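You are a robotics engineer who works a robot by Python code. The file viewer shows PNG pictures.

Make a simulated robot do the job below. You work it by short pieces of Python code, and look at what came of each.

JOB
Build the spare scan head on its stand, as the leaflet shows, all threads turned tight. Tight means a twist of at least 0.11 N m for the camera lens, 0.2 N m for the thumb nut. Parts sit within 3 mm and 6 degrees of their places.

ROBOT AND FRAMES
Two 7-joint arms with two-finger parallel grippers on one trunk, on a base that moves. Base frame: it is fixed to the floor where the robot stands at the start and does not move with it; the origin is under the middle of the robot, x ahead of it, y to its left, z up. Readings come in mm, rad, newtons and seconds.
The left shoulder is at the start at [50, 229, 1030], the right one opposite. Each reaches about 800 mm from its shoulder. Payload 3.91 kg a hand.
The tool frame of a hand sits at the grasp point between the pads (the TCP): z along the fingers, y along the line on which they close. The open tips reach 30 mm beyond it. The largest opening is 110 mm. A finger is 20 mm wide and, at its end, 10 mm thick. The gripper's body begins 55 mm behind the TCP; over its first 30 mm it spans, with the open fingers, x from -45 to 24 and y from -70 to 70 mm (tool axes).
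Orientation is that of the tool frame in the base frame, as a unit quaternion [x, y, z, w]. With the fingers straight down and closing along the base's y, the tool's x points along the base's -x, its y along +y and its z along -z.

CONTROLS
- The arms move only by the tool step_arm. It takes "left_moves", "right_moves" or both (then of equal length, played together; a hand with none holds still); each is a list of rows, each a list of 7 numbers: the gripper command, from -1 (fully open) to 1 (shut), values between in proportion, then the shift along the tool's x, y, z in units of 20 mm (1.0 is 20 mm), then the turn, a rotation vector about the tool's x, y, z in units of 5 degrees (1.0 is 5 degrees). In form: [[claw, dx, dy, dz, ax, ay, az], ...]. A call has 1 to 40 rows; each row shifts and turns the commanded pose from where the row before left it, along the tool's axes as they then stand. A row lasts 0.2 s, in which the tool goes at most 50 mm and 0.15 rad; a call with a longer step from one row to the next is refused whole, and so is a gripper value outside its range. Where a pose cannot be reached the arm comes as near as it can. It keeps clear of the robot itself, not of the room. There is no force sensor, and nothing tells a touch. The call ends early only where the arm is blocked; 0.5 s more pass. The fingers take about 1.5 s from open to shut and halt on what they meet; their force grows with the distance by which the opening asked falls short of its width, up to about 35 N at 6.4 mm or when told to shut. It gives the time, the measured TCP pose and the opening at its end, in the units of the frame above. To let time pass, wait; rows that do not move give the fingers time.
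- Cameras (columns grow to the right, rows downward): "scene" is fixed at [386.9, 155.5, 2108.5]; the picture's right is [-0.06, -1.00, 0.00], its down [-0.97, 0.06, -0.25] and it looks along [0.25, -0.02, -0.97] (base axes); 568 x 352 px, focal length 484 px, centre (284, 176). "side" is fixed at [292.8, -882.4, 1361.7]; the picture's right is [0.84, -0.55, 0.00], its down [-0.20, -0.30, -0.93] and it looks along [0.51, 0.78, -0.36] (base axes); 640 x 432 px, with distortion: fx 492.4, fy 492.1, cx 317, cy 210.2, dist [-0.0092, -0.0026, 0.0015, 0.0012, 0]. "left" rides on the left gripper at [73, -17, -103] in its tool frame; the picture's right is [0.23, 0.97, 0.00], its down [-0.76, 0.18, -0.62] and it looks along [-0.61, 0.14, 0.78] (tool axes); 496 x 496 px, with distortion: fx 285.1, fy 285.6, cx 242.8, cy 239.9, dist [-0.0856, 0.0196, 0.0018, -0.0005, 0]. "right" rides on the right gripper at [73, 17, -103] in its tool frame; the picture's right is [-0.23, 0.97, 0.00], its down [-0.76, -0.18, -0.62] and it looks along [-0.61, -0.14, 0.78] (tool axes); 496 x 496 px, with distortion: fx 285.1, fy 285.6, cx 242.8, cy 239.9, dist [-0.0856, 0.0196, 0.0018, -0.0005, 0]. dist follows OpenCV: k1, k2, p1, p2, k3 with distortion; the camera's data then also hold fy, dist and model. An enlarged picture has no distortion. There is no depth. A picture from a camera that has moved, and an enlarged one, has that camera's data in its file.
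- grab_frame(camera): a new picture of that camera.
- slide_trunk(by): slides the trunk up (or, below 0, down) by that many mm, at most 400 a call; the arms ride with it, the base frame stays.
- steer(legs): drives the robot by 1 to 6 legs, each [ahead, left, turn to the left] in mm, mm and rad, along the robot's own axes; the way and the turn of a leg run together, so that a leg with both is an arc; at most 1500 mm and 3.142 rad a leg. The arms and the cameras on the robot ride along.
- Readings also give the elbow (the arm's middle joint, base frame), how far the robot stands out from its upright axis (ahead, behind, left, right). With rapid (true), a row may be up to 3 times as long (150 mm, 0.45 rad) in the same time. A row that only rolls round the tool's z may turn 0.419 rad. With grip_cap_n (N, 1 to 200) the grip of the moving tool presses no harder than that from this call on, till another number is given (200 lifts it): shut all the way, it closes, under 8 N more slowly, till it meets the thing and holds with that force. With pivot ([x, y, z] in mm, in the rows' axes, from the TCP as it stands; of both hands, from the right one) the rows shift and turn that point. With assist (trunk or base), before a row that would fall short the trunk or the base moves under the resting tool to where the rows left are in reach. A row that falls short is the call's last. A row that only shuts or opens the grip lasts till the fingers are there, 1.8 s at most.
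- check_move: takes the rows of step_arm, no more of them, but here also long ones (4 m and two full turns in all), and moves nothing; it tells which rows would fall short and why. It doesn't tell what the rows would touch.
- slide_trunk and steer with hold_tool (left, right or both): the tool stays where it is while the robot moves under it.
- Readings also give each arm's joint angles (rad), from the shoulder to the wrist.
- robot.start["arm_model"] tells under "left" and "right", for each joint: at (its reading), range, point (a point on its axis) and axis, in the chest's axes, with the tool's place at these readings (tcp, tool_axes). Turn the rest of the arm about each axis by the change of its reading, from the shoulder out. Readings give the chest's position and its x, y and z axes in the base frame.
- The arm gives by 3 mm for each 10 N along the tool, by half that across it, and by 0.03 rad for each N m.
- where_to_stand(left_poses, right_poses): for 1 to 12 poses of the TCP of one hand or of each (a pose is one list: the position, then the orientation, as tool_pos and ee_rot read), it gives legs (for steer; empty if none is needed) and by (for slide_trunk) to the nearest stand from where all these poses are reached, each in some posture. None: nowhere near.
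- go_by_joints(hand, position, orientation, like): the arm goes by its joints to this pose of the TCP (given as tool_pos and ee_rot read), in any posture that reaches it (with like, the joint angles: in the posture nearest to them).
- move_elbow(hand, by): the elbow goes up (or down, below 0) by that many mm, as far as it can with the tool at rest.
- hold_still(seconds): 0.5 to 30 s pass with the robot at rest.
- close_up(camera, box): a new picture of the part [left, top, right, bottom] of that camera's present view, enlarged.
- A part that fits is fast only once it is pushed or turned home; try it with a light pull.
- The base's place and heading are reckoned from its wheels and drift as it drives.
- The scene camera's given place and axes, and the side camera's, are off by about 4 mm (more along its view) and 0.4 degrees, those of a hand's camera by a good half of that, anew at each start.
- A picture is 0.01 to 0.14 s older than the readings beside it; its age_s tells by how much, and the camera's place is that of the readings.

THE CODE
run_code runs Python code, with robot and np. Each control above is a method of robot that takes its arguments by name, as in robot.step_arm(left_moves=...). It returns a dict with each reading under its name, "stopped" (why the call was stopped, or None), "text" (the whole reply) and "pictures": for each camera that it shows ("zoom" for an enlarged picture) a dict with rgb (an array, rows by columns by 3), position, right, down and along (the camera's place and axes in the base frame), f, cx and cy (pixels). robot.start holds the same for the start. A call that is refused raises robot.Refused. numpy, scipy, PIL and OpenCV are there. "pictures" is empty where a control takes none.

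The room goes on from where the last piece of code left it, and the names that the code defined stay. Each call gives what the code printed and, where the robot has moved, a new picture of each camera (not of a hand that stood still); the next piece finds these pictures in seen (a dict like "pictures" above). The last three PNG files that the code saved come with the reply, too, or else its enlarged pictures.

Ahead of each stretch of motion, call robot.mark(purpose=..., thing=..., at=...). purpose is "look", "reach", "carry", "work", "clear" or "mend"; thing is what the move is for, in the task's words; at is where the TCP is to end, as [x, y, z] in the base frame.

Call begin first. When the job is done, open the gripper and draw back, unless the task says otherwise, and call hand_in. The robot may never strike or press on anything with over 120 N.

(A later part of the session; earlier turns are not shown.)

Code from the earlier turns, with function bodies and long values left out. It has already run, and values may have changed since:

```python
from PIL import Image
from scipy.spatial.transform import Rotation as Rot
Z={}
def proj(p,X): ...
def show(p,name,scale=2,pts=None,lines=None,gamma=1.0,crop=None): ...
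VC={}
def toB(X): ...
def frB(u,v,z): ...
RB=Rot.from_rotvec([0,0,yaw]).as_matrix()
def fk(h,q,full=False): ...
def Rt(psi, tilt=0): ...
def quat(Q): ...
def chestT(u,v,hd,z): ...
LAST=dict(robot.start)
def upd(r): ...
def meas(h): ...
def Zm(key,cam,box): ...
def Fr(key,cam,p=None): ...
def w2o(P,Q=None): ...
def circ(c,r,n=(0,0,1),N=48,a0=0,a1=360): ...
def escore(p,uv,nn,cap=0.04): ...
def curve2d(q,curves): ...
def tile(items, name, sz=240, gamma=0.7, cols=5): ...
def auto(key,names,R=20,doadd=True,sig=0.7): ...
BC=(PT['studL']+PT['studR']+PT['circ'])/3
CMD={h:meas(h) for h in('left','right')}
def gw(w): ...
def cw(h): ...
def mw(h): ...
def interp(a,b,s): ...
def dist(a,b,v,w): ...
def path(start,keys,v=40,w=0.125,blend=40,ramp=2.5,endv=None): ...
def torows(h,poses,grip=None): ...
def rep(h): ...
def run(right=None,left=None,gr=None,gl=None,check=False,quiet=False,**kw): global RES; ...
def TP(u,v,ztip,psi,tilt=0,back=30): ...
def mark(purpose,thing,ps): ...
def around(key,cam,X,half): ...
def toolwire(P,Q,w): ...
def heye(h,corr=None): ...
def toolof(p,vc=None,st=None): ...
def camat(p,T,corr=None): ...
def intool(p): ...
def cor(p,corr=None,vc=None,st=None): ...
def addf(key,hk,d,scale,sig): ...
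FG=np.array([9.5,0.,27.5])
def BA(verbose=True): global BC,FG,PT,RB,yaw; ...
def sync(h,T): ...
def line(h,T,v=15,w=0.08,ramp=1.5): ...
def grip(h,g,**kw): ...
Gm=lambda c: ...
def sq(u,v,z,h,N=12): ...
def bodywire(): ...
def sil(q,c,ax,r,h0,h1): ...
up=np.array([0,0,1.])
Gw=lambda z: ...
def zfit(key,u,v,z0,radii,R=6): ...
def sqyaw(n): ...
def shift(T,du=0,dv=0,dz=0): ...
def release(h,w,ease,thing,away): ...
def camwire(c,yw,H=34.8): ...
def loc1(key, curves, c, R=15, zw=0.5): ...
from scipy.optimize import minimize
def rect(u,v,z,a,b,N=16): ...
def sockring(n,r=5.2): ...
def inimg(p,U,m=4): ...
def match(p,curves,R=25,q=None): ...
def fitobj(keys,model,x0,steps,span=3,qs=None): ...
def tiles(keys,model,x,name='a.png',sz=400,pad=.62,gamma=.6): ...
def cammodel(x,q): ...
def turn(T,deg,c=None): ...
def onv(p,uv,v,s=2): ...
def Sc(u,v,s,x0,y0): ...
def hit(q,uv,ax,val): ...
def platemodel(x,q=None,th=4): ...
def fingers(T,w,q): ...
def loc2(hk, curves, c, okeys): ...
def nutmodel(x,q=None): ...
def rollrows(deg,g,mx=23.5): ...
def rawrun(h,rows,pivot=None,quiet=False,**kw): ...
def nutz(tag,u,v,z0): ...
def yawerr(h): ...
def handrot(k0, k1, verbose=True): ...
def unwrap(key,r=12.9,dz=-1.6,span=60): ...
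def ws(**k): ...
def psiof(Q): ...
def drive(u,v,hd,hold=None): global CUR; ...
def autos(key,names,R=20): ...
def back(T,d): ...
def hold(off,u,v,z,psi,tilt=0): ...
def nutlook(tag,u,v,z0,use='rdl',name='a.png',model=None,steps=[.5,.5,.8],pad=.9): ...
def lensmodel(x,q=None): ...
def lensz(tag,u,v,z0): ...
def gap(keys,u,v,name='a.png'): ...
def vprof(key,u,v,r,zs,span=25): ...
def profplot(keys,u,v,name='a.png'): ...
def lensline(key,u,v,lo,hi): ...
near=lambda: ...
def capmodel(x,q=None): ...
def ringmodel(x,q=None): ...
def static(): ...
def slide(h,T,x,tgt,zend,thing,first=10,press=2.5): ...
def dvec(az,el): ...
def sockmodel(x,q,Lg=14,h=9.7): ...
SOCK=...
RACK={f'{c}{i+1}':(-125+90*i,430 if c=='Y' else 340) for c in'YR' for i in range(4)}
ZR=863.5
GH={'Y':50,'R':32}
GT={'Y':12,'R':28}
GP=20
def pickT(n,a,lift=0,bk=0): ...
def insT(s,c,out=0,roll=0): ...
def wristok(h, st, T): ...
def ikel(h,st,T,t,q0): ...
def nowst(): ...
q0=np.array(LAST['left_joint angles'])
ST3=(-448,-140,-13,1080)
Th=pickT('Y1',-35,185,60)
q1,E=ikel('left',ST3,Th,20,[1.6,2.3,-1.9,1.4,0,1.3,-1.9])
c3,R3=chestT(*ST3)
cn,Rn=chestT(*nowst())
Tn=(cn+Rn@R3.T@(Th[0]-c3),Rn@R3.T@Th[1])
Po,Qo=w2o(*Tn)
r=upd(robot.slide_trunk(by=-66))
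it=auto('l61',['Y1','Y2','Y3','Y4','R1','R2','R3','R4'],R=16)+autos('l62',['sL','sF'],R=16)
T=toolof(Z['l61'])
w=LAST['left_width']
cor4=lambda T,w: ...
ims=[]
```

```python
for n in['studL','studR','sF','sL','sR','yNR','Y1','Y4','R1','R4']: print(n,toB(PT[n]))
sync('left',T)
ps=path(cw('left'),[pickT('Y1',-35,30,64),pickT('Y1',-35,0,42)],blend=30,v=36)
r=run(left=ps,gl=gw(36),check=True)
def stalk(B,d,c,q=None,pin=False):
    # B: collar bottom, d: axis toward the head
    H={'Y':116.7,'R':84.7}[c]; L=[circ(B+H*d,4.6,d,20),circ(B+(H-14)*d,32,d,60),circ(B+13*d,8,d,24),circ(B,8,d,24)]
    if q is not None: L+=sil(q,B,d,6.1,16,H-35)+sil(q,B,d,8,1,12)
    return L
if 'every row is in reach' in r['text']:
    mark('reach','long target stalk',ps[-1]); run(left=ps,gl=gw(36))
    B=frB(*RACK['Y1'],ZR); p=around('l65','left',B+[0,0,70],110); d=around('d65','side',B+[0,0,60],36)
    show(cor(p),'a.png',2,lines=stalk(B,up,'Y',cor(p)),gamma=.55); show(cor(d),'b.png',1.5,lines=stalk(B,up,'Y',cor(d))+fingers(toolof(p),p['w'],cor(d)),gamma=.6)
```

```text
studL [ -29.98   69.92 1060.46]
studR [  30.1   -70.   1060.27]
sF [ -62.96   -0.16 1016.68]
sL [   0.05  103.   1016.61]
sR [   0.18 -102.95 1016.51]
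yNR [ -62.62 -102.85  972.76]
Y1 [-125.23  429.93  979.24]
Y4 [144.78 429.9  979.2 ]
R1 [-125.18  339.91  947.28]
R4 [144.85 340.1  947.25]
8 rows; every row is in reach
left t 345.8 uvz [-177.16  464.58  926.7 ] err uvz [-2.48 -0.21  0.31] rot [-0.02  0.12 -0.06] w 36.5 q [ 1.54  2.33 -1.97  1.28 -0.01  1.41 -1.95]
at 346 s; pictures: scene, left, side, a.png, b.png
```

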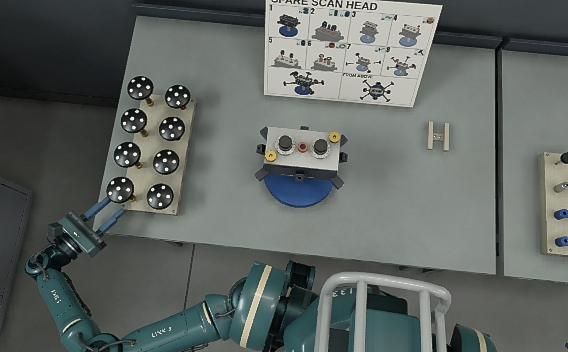

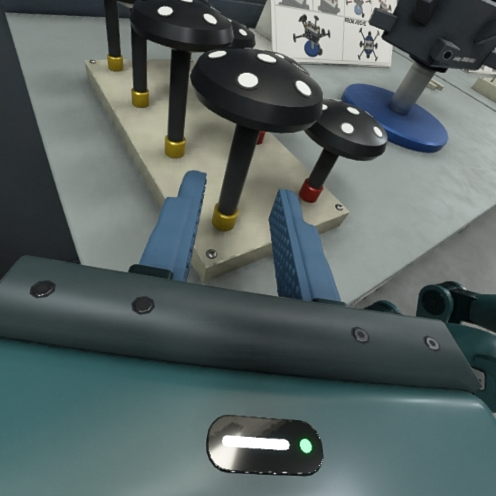

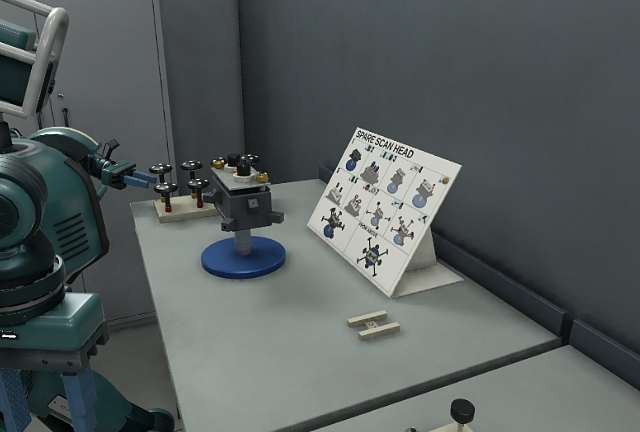

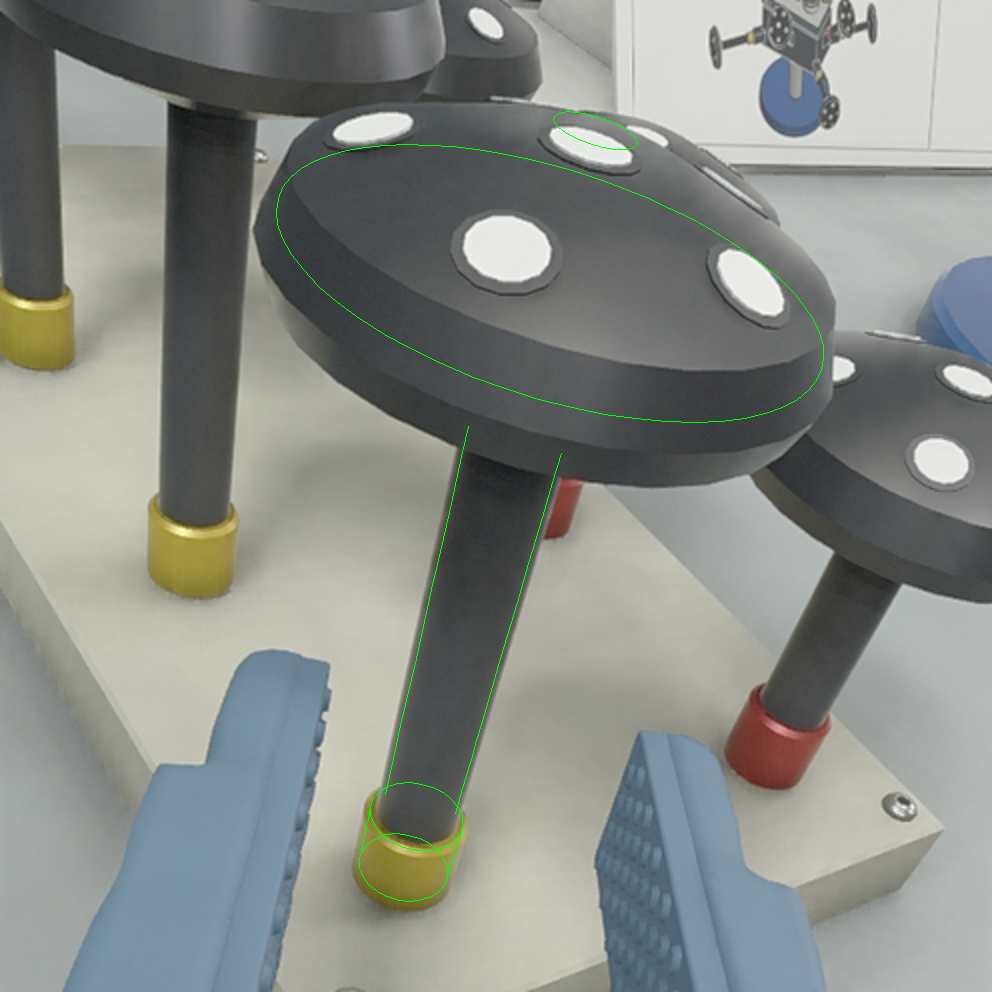

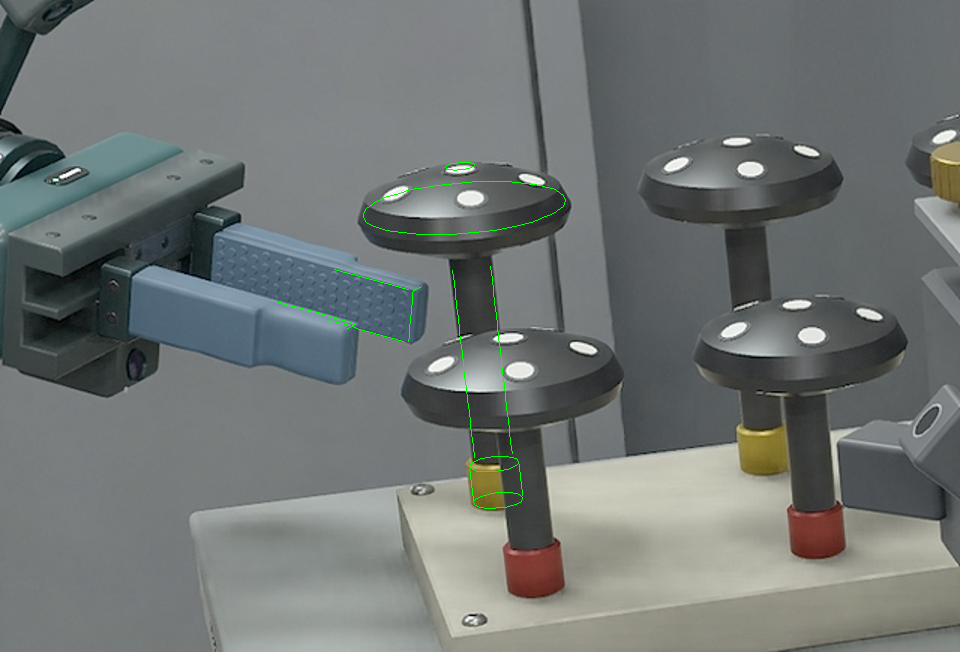

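```python
DZ=-0.6
SD=dict(rim=34,hr=17,cone=31,hc=9.5,stem=6.9,col=9,hcol=14,H={'Y':117,'R':85},dr=21.3,dh=5.0,pinr=4,pin=12)
def arc(c,r,d,q,span=75,N=20):
    v=np.array(q['position'])-c; a=v-(v@d)*d; a/=np.linalg.norm(a); b=np.cross(d,a); t=np.radians(np.linspace(-span,span,N+1)); return c+r*(np.outer(np.cos(t),a)+np.outer(np.sin(t),b))
def stalk(B,d,c,q,pin=False,D=None):
    D=D or SD; H=D['H'][c]; v=np.array(q['position'])-(B+H*d); ca=v@d/np.linalg.norm(v); L=[]
    if ca>0.15: L.append(circ(B+H*d,4.6,d,20))
    sp=min(180,100+90*abs(ca)**1.0) if ca>-0.1 else 180
    L.append(arc(B+(H-D['hr'])*d,D['rim'],d,q,sp,50))
    if ca>-0.3: L.append(arc(B+(H-D['hc'])*d,D['cone'],d,q,min(180,90+120*max(ca,0)),40))
    top=H-22-max(0,34*ca/np.sqrt(max(1e-3,1-ca*ca)))
    if top>D['hcol']+8: L+=sil(q,B,d,D['stem'],D['hcol']+2,top)
    L+=sil(q,B,d,D['col'],1,D['hcol']-1)+[arc(B+D['hcol']*d,D['col'],d,q,85),arc(B,D['col'],d,q,80)]
    if pin: L+=sil(q,B,d,D['pinr'],-2,-D['pin']+1)
    return L
ZR=862.3
def dm(x,q):
    D=dict(SD); D.update(rim=x[0],hr=x[1],cone=x[2],hc=x[3],stem=x[4],col=x[5],hcol=x[6]); D['H']={'Y':979.25-x[7],'R':947.25-x[7]}
    return sum([stalk(frB(*toB(PT[n])[:2],x[7]),up,n[0],q,D=D) for n in('R1','Y2','R2')],[])
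x=np.array([34,17,31,9.5,6.9,9,14,862.3])
for i in range(2): x,s=fitobj(['d65','l61'],dm,x,[.3,.5,.4,.5,.15,.15,.5,.4],span=1.5)
print(x,s)
SD.update(rim=x[0],hr=x[1],cone=x[2],hc=x[3],stem=x[4],col=x[5],hcol=x[6]); ZR=x[7]; SD['H']={'Y':979.25-ZR,'R':947.25-ZR}
for n in RACK: RACK[n]=tuple(toB(PT[n])[:2])
def loc3(key,model,steps=(1,1,1),extra=None,span=2.5):
    # tool position that best lays the still model on the hand picture (and the fingers on other pictures)
    p=Z[key]; T0=toolof(p); ex=extra or []; qs={k:cor(Z[k]) for k in ex}
    def f(x):
        T=(T0[0]+x[:3],T0[1] if len(x)==3 else Rot.from_rotvec(np.radians(x[3:])).as_matrix()@T0[1]); q=camat(p,T); U,N=curve2d(q,model(q)); m=inimg(p,U); t=escore(p,U[m][None],N[m][None])[0]
        for k in ex:
            U,N=curve2d(qs[k],fingers(T,p['w'],qs[k])); m=inimg(Z[k],U); t+=0.5*escore(Z[k],U[m][None],N[m][None])[0]
        return -t+0.002*np.sum((x/np.array(steps))**2)
    st=np.array(steps,float); rng=np.random.default_rng(1); C=sorted([(f(x),tuple(x)) for x in st*span*rng.uniform(-1,1,(300,len(st)))*np.r_[1,1,1,[.3]*(len(st)-3)]]+[(f(0*st),tuple(0*st))])[:4]; best=None
    for _,x in C:
        x=np.array(x); r=minimize(f,x,method='Nelder-Mead',options=dict(initial_simplex=np.vstack([x,x+np.diag(st*.4)]),xatol=.02,fatol=1e-4,maxfev=400))
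        if best is None or r.fun<best.fun: best=r
    v=VC.get(p['pose'],np.zeros(6)).copy(); v[:3]+=best.x[:3]
    if len(st)>3: v[3:]+=np.radians(best.x[3:])
    VC[p['pose']]=v; T=toolof(p); print('loc3',key,best.x[:3]@RB,best.x[3:],round(-best.fun,2),'tool',toB(T[0]),'cmd',toB(cw(p['cam'])[0])); return T
rackm=lambda names:(lambda q:sum([stalk(frB(*RACK[n],ZR),up,n[0],q) for n in names],[]))
T=loc3('l65',rackm(['Y1','R1','Y2']),extra=['d65'])
show(cor(p),'a.png',1.6,lines=rackm(['Y1','R1','Y2'])(cor(p)),gamma=.55)
```

```text
[ 33.87  14.56  30.93   7.65   6.63   8.53  16.3  863.  ] 0.5838964694778301
loc3 l65 [ 0.78 -1.14  0.09] [] 0.78 tool [-176.41  463.64  927.05] cmd [-174.68  464.78  926.39]
at 346 s; pictures: a.png
```

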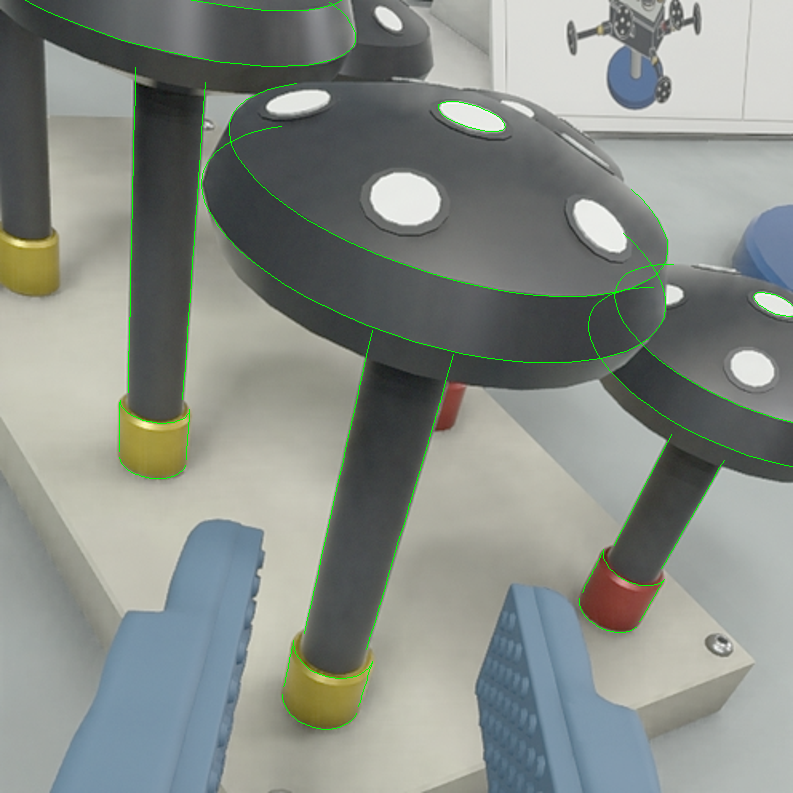

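```python
for s in SOCK: SOCK[s]=SOCK[s][:2]+(SOCK[s][2]+DZ,)+SOCK[s][3:]
GH['R']=33
sync('left',(T[0],cw('left')[1])); Tg=pickT('Y1',-35); mark('reach','long target stalk',Tg)
run(left=line('left',Tg,v=16),quiet=True); grip('left',1)
def G(u,v,z,psi,tilt): Q=Rt(psi,tilt); return (frB(u,v,z)-GP*Q[:,2],Q)
ps=path(cw('left'),[pickT('Y1',-35,50),G(-118,370,1030,135,-60),G(-80,130,1110,95,-10),G(-115,-150,1060,50,10),insT('NR','Y',30)],blend=40,w=0.13)
r=run(left=ps,check=True)
p=around('l66','left',B+[0,0,60],120); show(cor(p),'a.png',1.2,lines=rackm(['Y1'])(cor(p)),gamma=.55)
```

```text
left t 347.8 uvz [-140.16  441.59  916.8 ] err uvz [ 1.1   0.44 -0.36] rot [-0.16  0.24 -0.07] w 13.0 q [ 1.56  2.3  -1.99  1.37 -0.01  1.28 -1.94]
24 rows; left hand would fall short: row 20, 21, 22, 23 (row 20: joint 2 at its end (1 is at the shoulder); short by 13.0 mm and 0.035 rad; another posture of the arm reaches the last pose; with assist the robot looks for a place from which the rows are in reach)
at 348 s; pictures: scene, left, side, a.png
```

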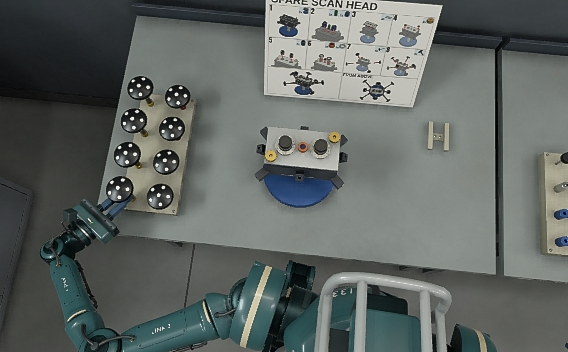

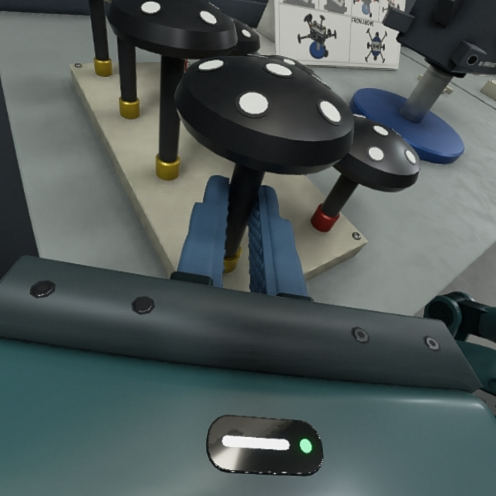

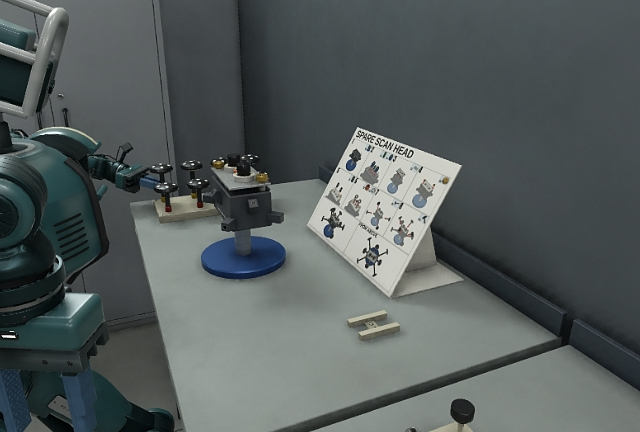

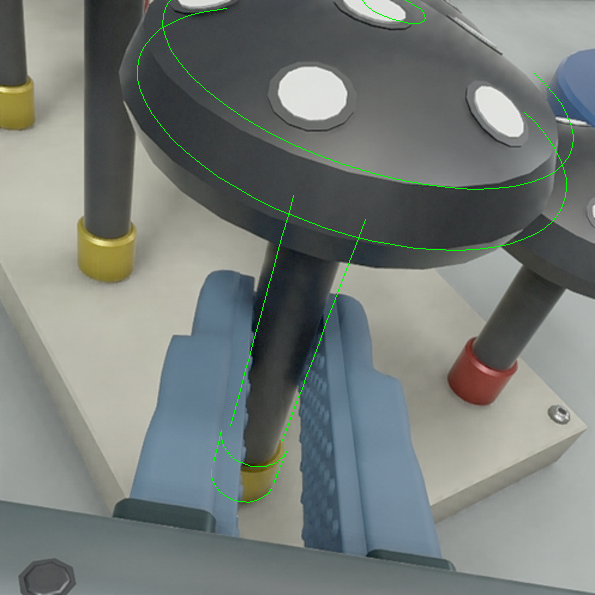

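```python
def chk(h,ps,g=None):
    rows,_=torows(h,ps,g)
    r=robot.check_move(**{h+'_moves':rows[:40]}); return ('every row is in reach' in r['text']),len(rows),r['text'][:150]
V={'a':[G(-90,370,1000,135,-65),G(-90,150,1060,100,-30),G(-110,-40,1075,65,-5),G(-118,-155,1040,48,10)],
   'b':[G(-60,380,1010,140,-70),G(-20,200,1100,120,-45),G(-60,-40,1150,80,-10),G(-115,-150,1070,50,10)],
   'c':[G(-150,360,1000,130,-65),G(-160,130,1020,90,-35),G(-150,-60,1020,60,-5)],
   'd':[G(-100,400,1030,135,-45),G(-60,260,1080,110,-5),G(-90,0,1110,70,10),G(-115,-150,1060,50,10)],
   'e':[G(-100,330,1010,135,-72),G(-100,130,1080,115,-65),G(-100,-60,1090,80,-30),G(-115,-150,1050,50,5)]}
for k,K in V.items(): print(k,chk('left',path(cw('left'),[pickT('Y1',-35,50)]+K+[insT('NR','Y',30)],blend=40,w=0.13)))
Image.new('RGB',(4,4)).save('a.png')
```

```text
a (True, 23, 'every row is in reach')
b (True, 26, 'every row is in reach')
c (True, 22, 'every row is in reach')
d (False, 27, 'left hand would fall short: row 23, 24, 25, 26 (row 23: joint 2 at its end (1 is at the shoulder); short by 30.0 mm and 0.07 rad; another posture of t')
e (True, 26, 'every row is in reach')
at 348 s; pictures: scene, side
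```

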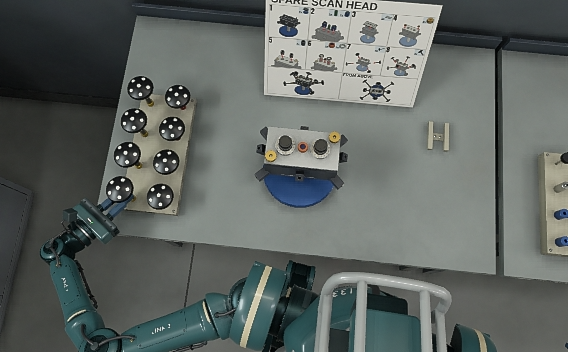

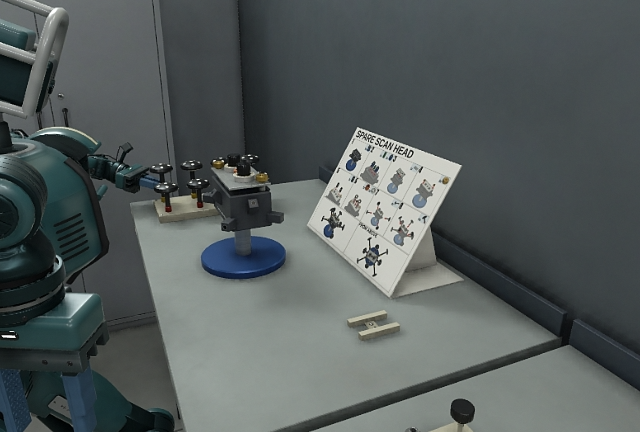

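```python
INRACK=set(RACK)-{'Y1'}; DONE={}
def sbox(X,lo,hi):
    c=(np.array(lo)+hi)/2; q=np.abs(X-c)-(np.array(hi)-lo)/2; return np.linalg.norm(np.maximum(q,0),axis=1)+np.minimum(q.max(1),0)
def scyl(X,a,d,h0,h1,r):
    Y=X-a; t=Y@d; rr=np.linalg.norm(Y-np.outer(t,d),axis=1)-r; tt=np.maximum(h0-t,t-h1)
    return np.hypot(np.maximum(rr,0),np.maximum(tt,0))+np.minimum(np.maximum(rr,tt),0)
def sstalk(X,a,d,c): H=SD['H'][c]; return np.minimum(scyl(X,a,d,0,H-20,8.5),scyl(X,a,d,H-21,H-3,34))
def obst(X,skip=()):
    o={'table':sbox(X,[-219,-1500,780],[425,527,842]),'rack':sbox(X,[-152,312,842],[172,458,863]),'body':sbox(X,[-45,-85,950],[45,85,1050]),'base':scyl(X,np.zeros(3),up,842,860,90)}
    for nm,u,v,r,z in(('nutL',-30,70,13,1065),('nutR',30,-70,13,1065),('lensL',0,40,16,1087),('lensR',0,-40,16,1087),('ringL',0,40,23,1062),('ringR',0,-40,23,1062)): o[nm]=scyl(X,np.array([u,v,0.]),up,1050,z,r)
    for s,(u,v,z,az,el) in SOCK.items():
        d=dvec(az,el)@RB; M=np.array([u,v,z]); o['sock'+s]=scyl(X,M,d,-25,0,12.5)
        if s in DONE: o['stalk'+s]=sstalk(X,M,d,DONE[s])
    for n in INRACK: o[n]=sstalk(X,np.array([*RACK[n],ZR]),up,n[0])
    a=np.arctan2(263,156); R=np.array([[np.cos(a),0,np.sin(a)],[0,1,0],[-np.sin(a),0,np.cos(a)]]); o['leaf']=sbox((X-[213,0,842])@R.T,[0,-301,-4],[308,122,4])
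    for s in skip: o.pop(s,None)
    return o
def handpts(c=None,w=14):
    P=[[x,s*(w/2+y),z,0] for x in(-10,10) for s in(1,-1) for y in(0,12) for z in(30,10,-15,-40)]
    P+=[[x,y,z,0] for x in(-24,24) for y in np.linspace(-70,70,7) for z in(-55,-80,-110)]+[[-45,y,z,0] for y in(-25,0,25) for z in(-55,-80,-110)]+[[75,-17,-105,26],[0,0,-130,48],[0,0,-190,55]]
    if c:
        t=np.radians(GT[c]); s=np.array([np.cos(t),0,-np.sin(t)]); b=np.array([np.sin(t),0,np.cos(t)]); B=np.array([0,0,GP])-GH[c]*s; H=SD['H'][c]
        P+=[[*(B+h*s),r] for h,r in((-SD['pin']+2,4),(5,9),(20,8),(40,7))]+[[*(B+(H-13)*s+27*(np.cos(a)*b+np.sin(a)*np.array([0,1,0]))),10] for a in np.linspace(0,6.28,13)]
    return np.array(P,float)
def clearance(ps,c=None,w=14,skip=()):
    H=handpts(c,w); out=[]
    full=[ps[0]]+[interp(a,b,s) for a,b in zip(ps,ps[1:]) for s in(.5,1)]
    for i,(P,Q) in enumerate(full):
        X=(P+H[:,:3]@Q.T-BC)@RB; o=obst(X,skip); k=min(o,key=lambda k:(o[k]-H[:,3]).min()); out.append((round(float((o[k]-H[:,3]).min())),k,i//2))
    best={}
    for d,k,i in out:
        if k not in best or d<best[k][0]: best[k]=(d,i)
    return sorted([(d,k,i) for k,(d,i) in best.items()])[:4]
SD['pin']=18
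for k,K in V.items(): print(k,clearance(path(cw('left'),[pickT('Y1',-35,50)]+K+[insT('NR','Y',30)],blend=40,w=0.13)[3:],'Y'))
```

```text
a [(-3, 'R1', 1), (10, 'sockNR', 17), (20, 'nutL', 8), (26, 'body', 16)]
b [(6, 'Y2', 0), (9, 'R2', 1), (9, 'sockNR', 21), (24, 'body', 18)]
c [(-2, 'R1', 2), (4, 'sockNR', 16), (40, 'nutL', 10), (41, 'sockF', 14)]
d [(9, 'sockNR', 22), (15, 'nutL', 12), (23, 'body', 19), (28, 'Y2', 0)]
e [(-11, 'R1', 0), (9, 'sockNR', 20), (26, 'body', 18), (34, 'sockF', 13)]
at 348 s; pictures: none, as the robot has not moved
```

```python
import time
def params(T,psi_hint):
    g=toB(T[0]+GP*T[1][:,2]); y=T[1][:,1]@RB; psi=np.degrees(np.arctan2(-y[0],y[1])); psi+=360*round((psi_hint-psi)/360)
    Q0=Rt(psi,0); tilt=np.degrees(np.arctan2(-(T[1][:,2]@Q0[:,0]),T[1][:,2]@Q0[:,2])); return np.array([*g,psi,tilt])
def plan(pre,post,psi0,psi1,c=None,w=14,N=160,need=24,skip=(),seed=0,g=None,wv=0.135,tries=10,start=None):
    # pre/post: fixed poses at both ends; two free poses between them
    a=params(pre[-1],psi0); b=params(post[0],psi1); rng=np.random.default_rng(seed); C=[]; t0=time.time(); st=cw('left') if start is None else start
    def ev(x):
        K=[G(*(a+(b-a)*s+d)) for s,d in((0.28,x[0]),(0.7,x[1]))]
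        ps=path(st,pre+K+post,blend=45,w=wv)
        mid=[p for p in ps if np.linalg.norm(p[0]-st[0])>55 and np.linalg.norm(p[0]-post[-1][0])>35]
        cl=clearance(mid,c,w,skip); L=sum(np.linalg.norm(p[0]-q[0]) for p,q in zip(ps,ps[1:]))
        return len(ps)+L/100+0.8*max(0,need-cl[0][0]),x,ps,cl
    sg=np.array([50,50,45,12,12.])
    for i in range(N):
        if i<N//2 or not C: x=rng.normal(size=(2,5))*sg+[0,0,70,0,0]
        else: C.sort(key=lambda e:e[0]); x=C[rng.integers(min(6,len(C)))][1]+rng.normal(size=(2,5))*sg*.35
        C.append(ev(x))
        if time.time()-t0>40: break
    C.sort(key=lambda e:e[0])
    for j,e in enumerate(C[:tries]+C[tries:80:5]):
        if e[3][0][0]<need-9: continue
        ok,n,txt=chk('left',e[2],g)
        if ok: print('plan: try',j,'rows',n,'clear',e[3],'%.0fs'%(time.time()-t0)); return e[2]
    print('no plan',C[0][3],txt if 'txt' in dir() else ''); return None
ps=plan([pickT('Y1',-35,55)],[insT('NR','Y',55),insT('NR','Y',30)],145,45,'Y')
if ps:
    for p_ in ps[::3]: print(params(p_,90))
Image.new('RGB',(4,4)).save('a.png')
```

```text
plan: try 4 rows 23 clear [(26, 'R1', 1), (36, 'sockNR', 17), (51, 'sockF', 15), (85, 'nutL', 9)] 33s
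[-125.23  429.93  920.75  145.    -78.  ]
[-147.43  393.53 1004.32  140.29  -68.55]
[-182.3   311.03 1063.17  129.76  -49.15]
[-177.68  205.75 1067.51  116.6   -30.54]
[-171.43  101.54 1071.38  103.21  -11.97]
[-160.38   -0.63 1043.32   83.62   -1.41]
[-147.49  -97.68 1004.16   62.2     6.19]
[-124.34 -164.34  972.7    45.     12.  ]
at 348 s; pictures: scene, side
```

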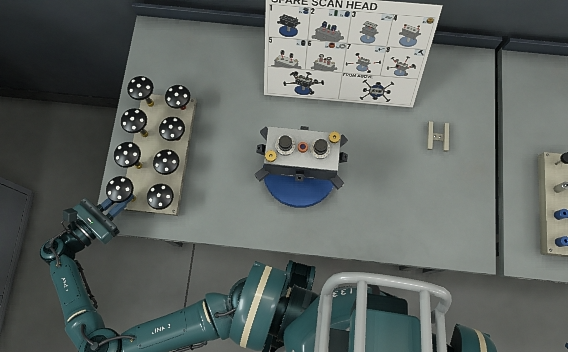

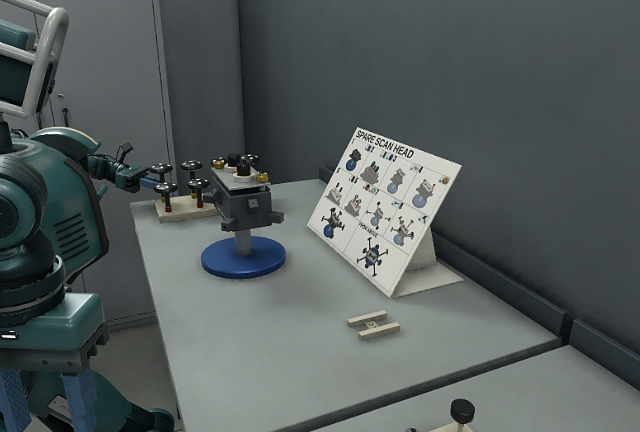

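```python
mark('carry','long target stalk',ps[-1]); run(left=ps)
def sockpose(s): u,v,z,az,el=SOCK[s]; return frB(u,v,z),dvec(az,el)
def intoolstalk(T,c):
    t=np.radians(GT[c]); d=T[1]@np.array([np.cos(t),0,-np.sin(t)]); return T[0]+GP*T[1][:,2]-GH[c]*d,d
M,dd=sockpose('NR')
p=Fr('l67','left'); B,d_=intoolstalk(toolof(p),'Y')
d=around('d67','side',M+50*dd,42); s=around('s67','scene',M+50*dd,36)
for k,n,sc_ in(('l67','a.png',1.6),('d67','b.png',1.8),('s67','c.png',1.8)): q=cor(Z[k]); show(q,n,sc_,lines=stalk(B,d_,'Y',q,True)+[circ(M,5,dd)],gamma=.6)
```

```text
left t 354.2 uvz [-118.93 -160.82  988.3 ] err uvz [ 2.88  0.99 -3.96] rot [0.27 0.09 0.04] w 13.0 q [ 1.87  0.35 -1.53  2.09 -1.34  1.75 -0.41]
at 354 s; pictures: scene, left, side, a.png, b.png, c.png
```

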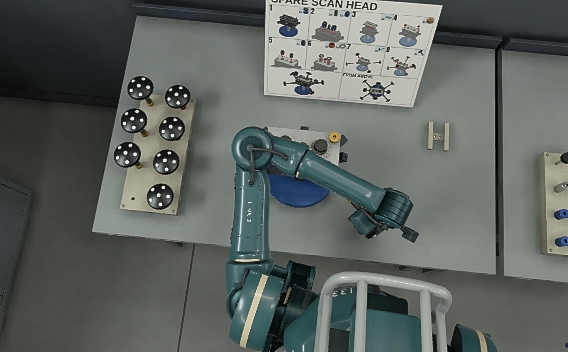

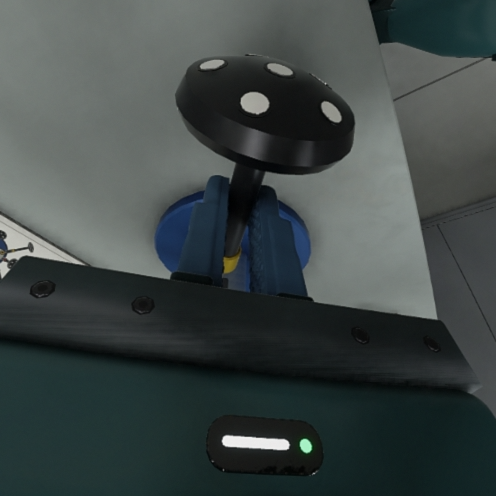

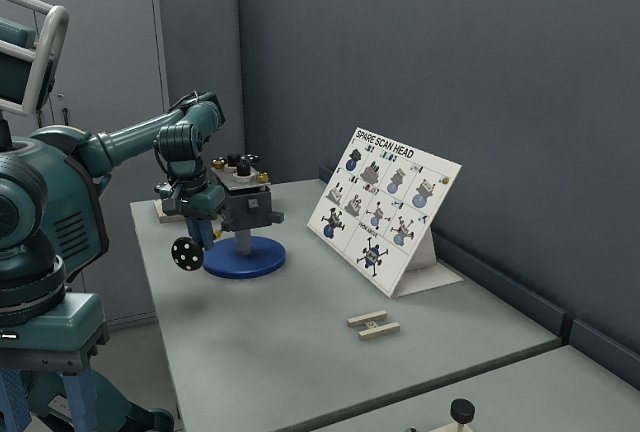

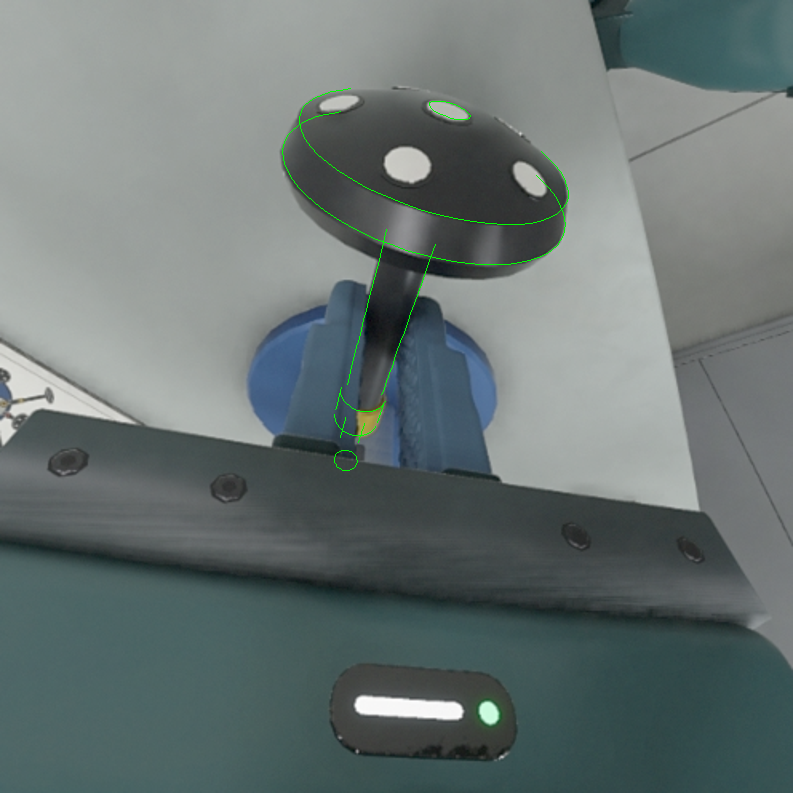

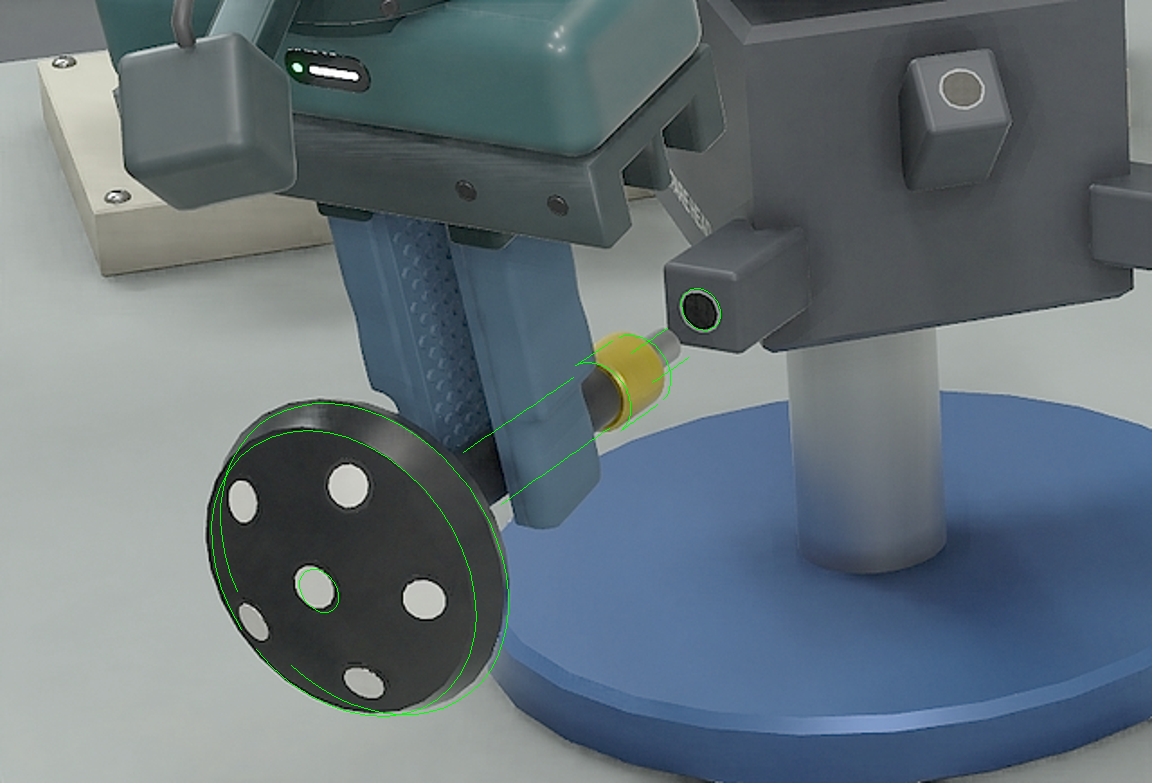

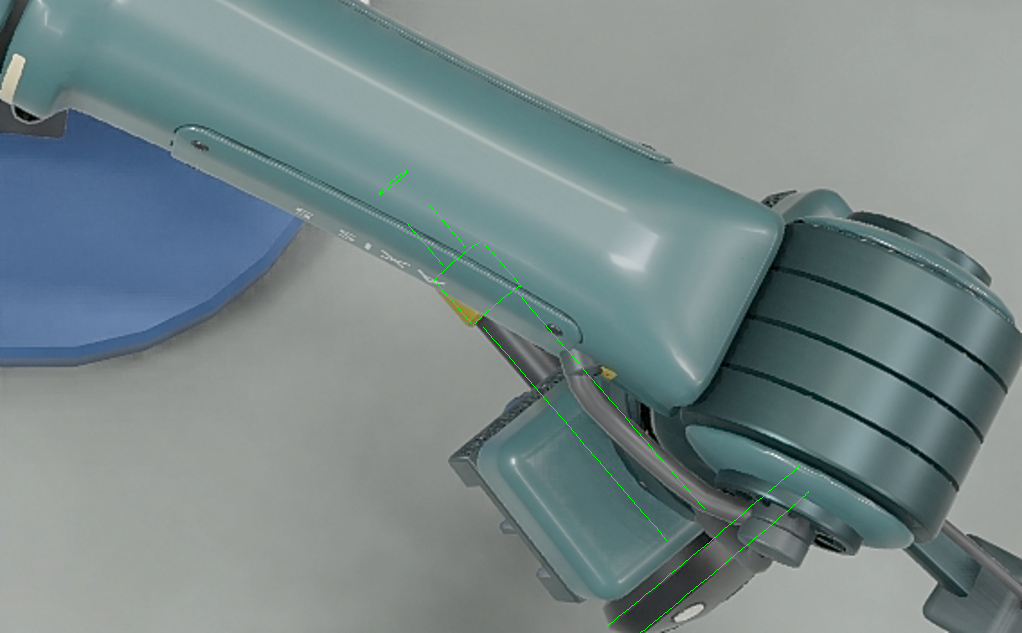

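```python
SD['pin']=14
bm=lambda x,q:[circ(frB(0,0,x[1]),x[0],N=64),arc(frB(0,0,x[3]),x[2],up,q,100,40)]
xb,s=fitobj(['l1','l64','d67','sb'],bm,[87,857,90,854],[.7,.8,.7,.8],span=3); print(xb,s)
def scene_static(q):
    L=bm(xb,q)+[circ(frB(0,0,xb[1]),18,N=24)]
    for s_,(u,v,z,az,el) in SOCK.items():
        if s_ not in DONE: L+=sockmodel([u,v,z,az,el],q,h=9.2)
    return L
def heldfit(hk,c):
    p=Z[hk]; q=intool(p); t=np.radians(GT[c]); s=np.array([np.cos(t),0,-np.sin(t)]); n=np.array([np.sin(t),0,np.cos(t)]); y=np.array([0,1.,0])
    def bd(x):
        d=s+np.radians(x[3])*n+np.radians(x[4])*y; d/=np.linalg.norm(d); return np.array([0,0,GP])+x[0]*s+x[1]*y+x[2]*n-GH[c]*d,d
    def f(x):
        U,N=curve2d(q,stalk(*bd(x),c,q)); m=inimg(p,U); return -escore(p,U[m][None],N[m][None])[0]+0.004*np.sum((x/np.array([1.5,.4,1.5,1.0,.4]))**2)
    rng=np.random.default_rng(0); st=np.array([.8,.3,.8,.5,.3]); C=sorted([(f(x),tuple(x)) for x in st*2*rng.uniform(-1,1,(150,5))]+[(f(0*st),(0,)*5)])[:3]
    r=min((minimize(f,np.array(x,float),method='Nelder-Mead',options=dict(initial_simplex=np.vstack([x,x+np.diag(st*.4)]),xatol=.02,fatol=1e-4,maxfev=400)) for _,x in C),key=lambda r:r.fun)
    print('held',r.x,round(-r.fun,2)); return bd(r.x)
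def poseall(hk,hstat,okeys,c,held,wh=1.0,span=2.5):
    p=Z[hk]; T0=toolof(p); qs={k:cor(Z[k]) for k in okeys}; Bt,dt=held
    def TT(x): return (T0[0]+x[:3],Rot.from_rotvec(np.radians(x[3:])).as_matrix()@T0[1])
    st=np.array([1,1,1,.15,.15,.15])
    def parts(x):
        T=TT(x); t=[]
        for k in hstat:
            q=camat(Z[k],T); U,N=curve2d(q,scene_static(q)); m=inimg(Z[k],U); t.append(wh*escore(Z[k],U[m][None],N[m][None])[0])
        for k in okeys:
            U,N=curve2d(qs[k],stalk(T[0]+T[1]@Bt,T[1]@dt,c,qs[k],True)+fingers(T,p['w'],qs[k])); m=inimg(Z[k],U); t.append(escore(Z[k],U[m][None],N[m][None])[0])
        return t
    f=lambda x:-sum(parts(x))+0.004*np.sum((x/st)**2)
    rng=np.random.default_rng(1); C=sorted([(f(x),tuple(x)) for x in st*np.r_[[span]*3,.5,.5,.5]*rng.uniform(-1,1,(250,6))]+[(f(0*st),(0,)*6)])[:4]
    r=min((minimize(f,np.array(x,float),method='Nelder-Mead',options=dict(initial_simplex=np.vstack([x,x+np.diag(st*.4)]),xatol=.02,fatol=1e-4,maxfev=400)) for _,x in C),key=lambda r:r.fun)
    print('pose',r.x[:3]@RB,r.x[3:],np.array(parts(r.x))); v=VC.get(p['pose'],np.zeros(6)).copy(); v[:3]+=r.x[:3]; v[3:]+=np.radians(r.x[3:]); VC[p['pose']]=v
    return toolof(p)
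def sockerr(s,T,held):
    M,dd=sockpose(s); a=np.cross(up,dd); a/=np.linalg.norm(a); b=np.cross(dd,a); B=T[0]+T[1]@held[0]; d=T[1]@held[1]; tip=B-SD['pin']*d
    print('collar out %.2f; tip side %.2f up %.2f; lean side %.2f up %.2f deg'%((B-M)@dd,(tip-M)@a,(tip-M)@b,np.degrees(d@a),np.degrees(d@b))); return B,d
def stalktiles(s,T,held,c,keys,name='a.png',sz=400):
    M,dd=sockpose(s); B=T[0]+T[1]@held[0]; d=T[1]@held[1]; it=[]
    for k in keys:
        q=cor(Z[k]); U=curve2d(q,stalk(B,d,c,q,True)+scene_static(q))[0]; c0=proj(q,M+18*dd)[0]; hf=48*q['f']/np.linalg.norm(q['position']-M); it.append((Z[k],k,[U],c0,hf))
    tile(it,name,sz,.6)
Zm('l67h','left',[160,40,370,290]); Zm('l67s','left',[150,165,320,310])
held=heldfit('l67h','Y'); T=poseall('l67h',['l67s'],['d67','s67'],'Y',held); B,d_=sockerr('NR',T,held)
stalktiles('NR',T,held,'Y',['d67','s67','l67s'])
```

```text
[ 86.01 852.54  96.79 859.03] 0.1398890952471111
held [ 0.11  0.15 -0.56 -0.2  -0.53] 0.43
pose [-1.    0.67  0.12] [ 0.02  0.05 -0.08] [0.11 0.43 0.28]
collar out 28.23; tip side -1.34 up -3.38; lean side 0.50 up 0.13 deg
at 354 s; pictures: a.png
```

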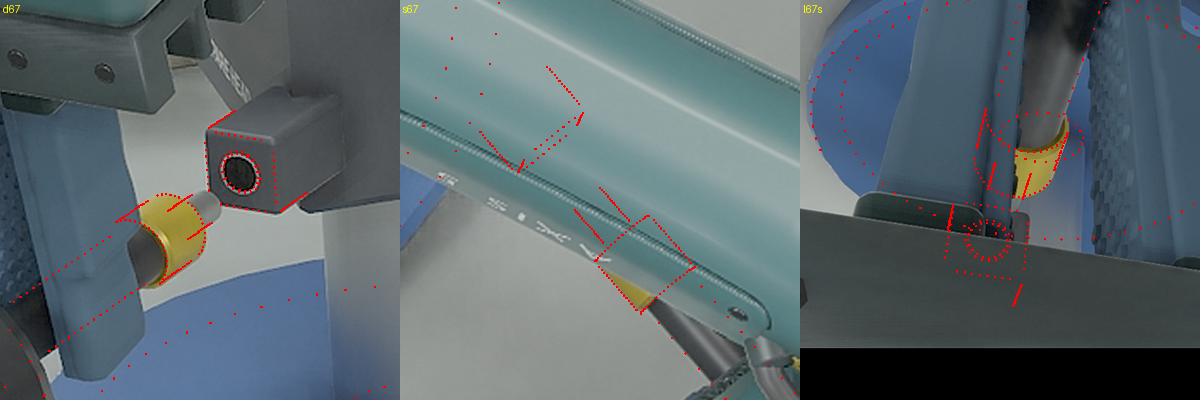

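```python
sc_=[]
for r_ in np.arange(70,92,.5):
    for z_ in np.arange(848,864,.5):
        t=0
        for k in('l1','l64','d67','r3'):
            q=cor(Z[k]); U,N=curve2d(q,[circ(frB(0,0,z_),r_,N=48)]); m=inimg(Z[k],U); t+=escore(Z[k],U[m][None],N[m][None])[0]
        sc_.append((round(t/4,3),r_,z_))
sc_.sort(reverse=True); print([tuple(map(float,a)) for a in sc_[:8]])
bm=lambda x,q:[circ(frB(0,0,x[1]),x[0],N=64),circ(frB(0,0,x[3]),x[2],N=64)]
r_,z_=sc_[0][1:]; c1=fitobj(['l1','l64','d67','r3'],bm,[r_-2,z_+2,r_,z_],[.5,.5,.5,.5],span=2); c2=fitobj(['l1','l64','d67','r3'],bm,[r_,z_,r_+2,z_-2],[.5,.5,.5,.5],span=2); print(c1,c2); xb=max(c1,c2,key=lambda c:c[1])[0]
def scene_static(q):
    L=bm(xb,q)
    for s_,(u,v,z,az,el) in SOCK.items():
        if s_ not in DONE: L+=sockmodel([u,v,z,az,el],q,h=9.2)
    return L
VC.pop(Z['l67h']['pose']); T=poseall('l67h',['l67s'],['d67','s67'],'Y',held); B,d_=sockerr('NR',T,held)
show(cor(Z['l67s']),'a.png',1.4,lines=bm(xb,None),gamma=.5)
```

```text
[(0.121, 91.5, 862.0), (0.118, 91.0, 862.0), (0.114, 91.5, 861.5), (0.114, 91.0, 862.5), (0.112, 90.5, 862.5), (0.11, 91.5, 862.5), (0.108, 90.0, 862.5), (0.105, 90.0, 863.0)]
(array([100.02, 856.39, 100.03, 856.4 ]), np.float64(0.28832360391955975)) (array([100.04, 856.39,  96.76, 858.91]), np.float64(0.2739815008960652))
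pose [-1.04  0.56  0.23] [ 0.07 -0.01 -0.06] [0.17 0.42 0.28]
collar out 28.31; tip side -1.32 up -3.18; lean side 0.53 up 0.05 deg
at 354 s; pictures: a.png
```

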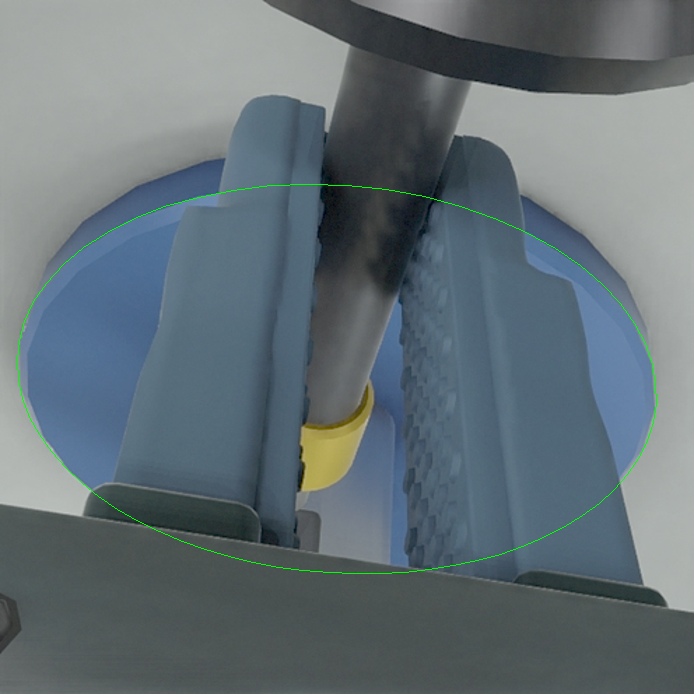

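```python
xb=np.array([96.8,858.9,100.0,856.4])
bm=lambda x,q:[circ(frB(0,0,x[1]),x[0],N=64),circ(frB(0,0,x[3]),x[2],N=64),arc(frB(0,0,841.6),100,up,q,65,30)]
def aligned(s,T,held,out):
    M,dd=sockpose(s); d=T[1]@held[1]; ax=np.cross(d,dd); Q=Rot.from_rotvec(ax).as_matrix()@T[1]; return (M+out*dd-Q@held[0],Q)
def slook(tag,s,c,use,name='a.png',hstat=True,span=2.5):
    M,dd=sockpose(s); Zm('l'+tag+'h','left',[160,40,370,290] if c=='Y' else [140,70,380,310]); Fr('l'+tag+'s','left') if hstat=='full' else Zm('l'+tag+'s','left',[130,150,350,320]); ks=[]
    if 'd' in use: around('d'+tag,'side',M+50*dd,42); ks.append('d'+tag)
    if 's' in use: around('s'+tag,'scene',M+50*dd,36); ks.append('s'+tag)
    held=heldfit('l'+tag+'h',c); T=poseall('l'+tag+'h',['l'+tag+'s'] if hstat else [],ks,c,held,span=span); sockerr(s,T,held); stalktiles(s,T,held,c,ks+['l'+tag+'s'],name); return T,held
sync('left',T)
ps=path(cw('left'),[aligned('NR',T,held,21),aligned('NR',T,held,17)],v=6,blend=2,ramp=1.2)
mark('carry','long target stalk',ps[-1]); run(left=ps)
T,held=slook('68','NR','Y','ds')
```

```text
left t 355.2 uvz [-111.98 -153.52  993.3 ] err uvz [ 0.44 -0.78  1.61] rot [-0.02  0.2   0.08] w 13.0 q [ 1.87  0.38 -1.52  2.09 -1.34  1.76 -0.45]
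held [ 0.11  0.15 -0.57 -0.2  -0.51] 0.43
pose [-1.35  0.86 -0.66] [ 0.06 -0.02 -0.21] [0.25 0.43 0.27]
collar out 17.98; tip side -0.68 up 0.55; lean side -0.11 up 0.03 deg
at 355 s; pictures: scene, left, side, a.png
```

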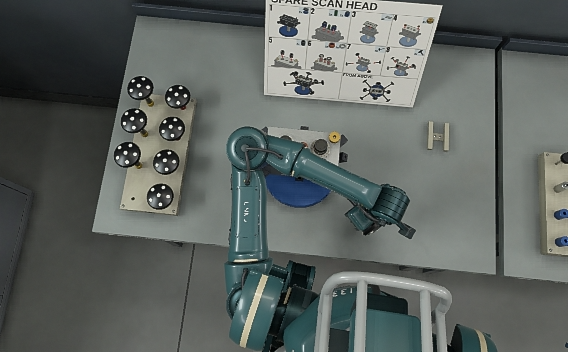

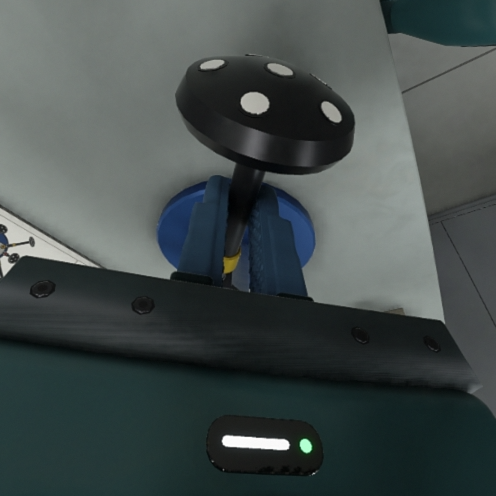

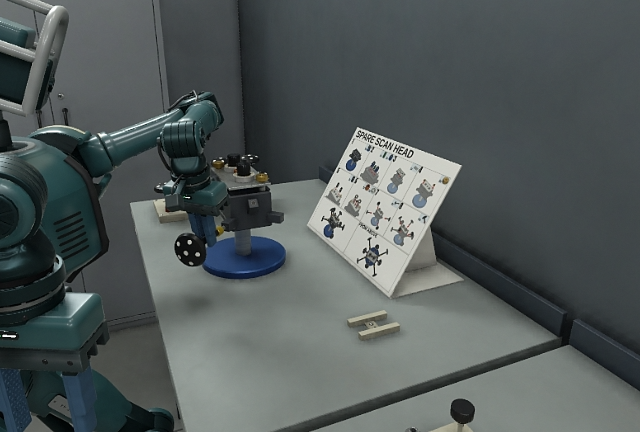

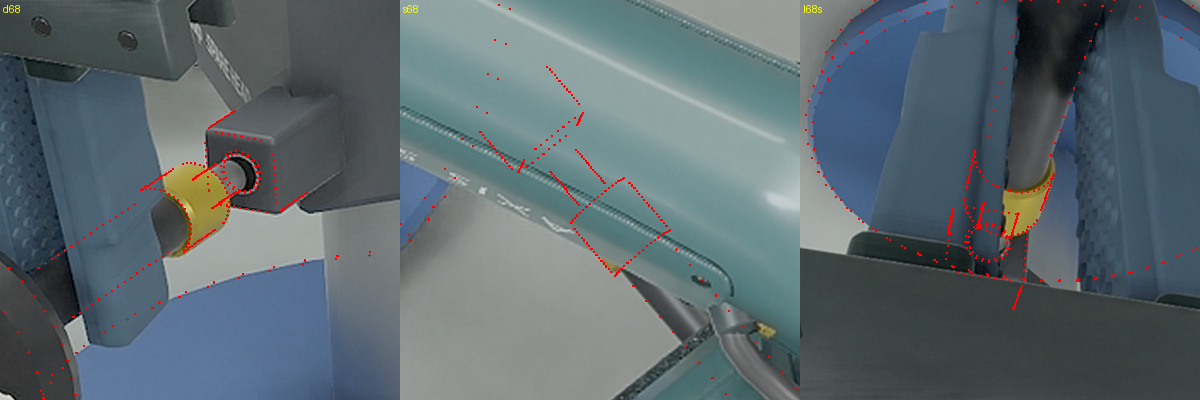

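```python
import inspect
print(T,held)
print(cw('left'),mw('left'))
print(DONE,INRACK)
```

```text
(array([586.64, -40.45, 992.25]), array([[-0.8 , -0.57,  0.17],
       [-0.56,  0.82,  0.13],
       [-0.21,  0.01, -0.98]])) (array([-48.88,   0.59,  29.98]), array([ 0.98, -0.01, -0.21]))
(array([587.88, -40.52, 991.69]), array([[-0.8 , -0.57,  0.17],
       [-0.56,  0.82,  0.13],
       [-0.21,  0.01, -0.98]])) (array([588.19, -41.36, 993.3 ]), array([[-0.8 , -0.57,  0.17],
       [-0.56,  0.82,  0.13],
       [-0.21,  0.01, -0.98]]))
{} {'Y4', 'R1', 'Y2', 'R2', 'R3', 'Y3', 'R4'}
at 355 s; pictures: none, as the robot has not moved
```

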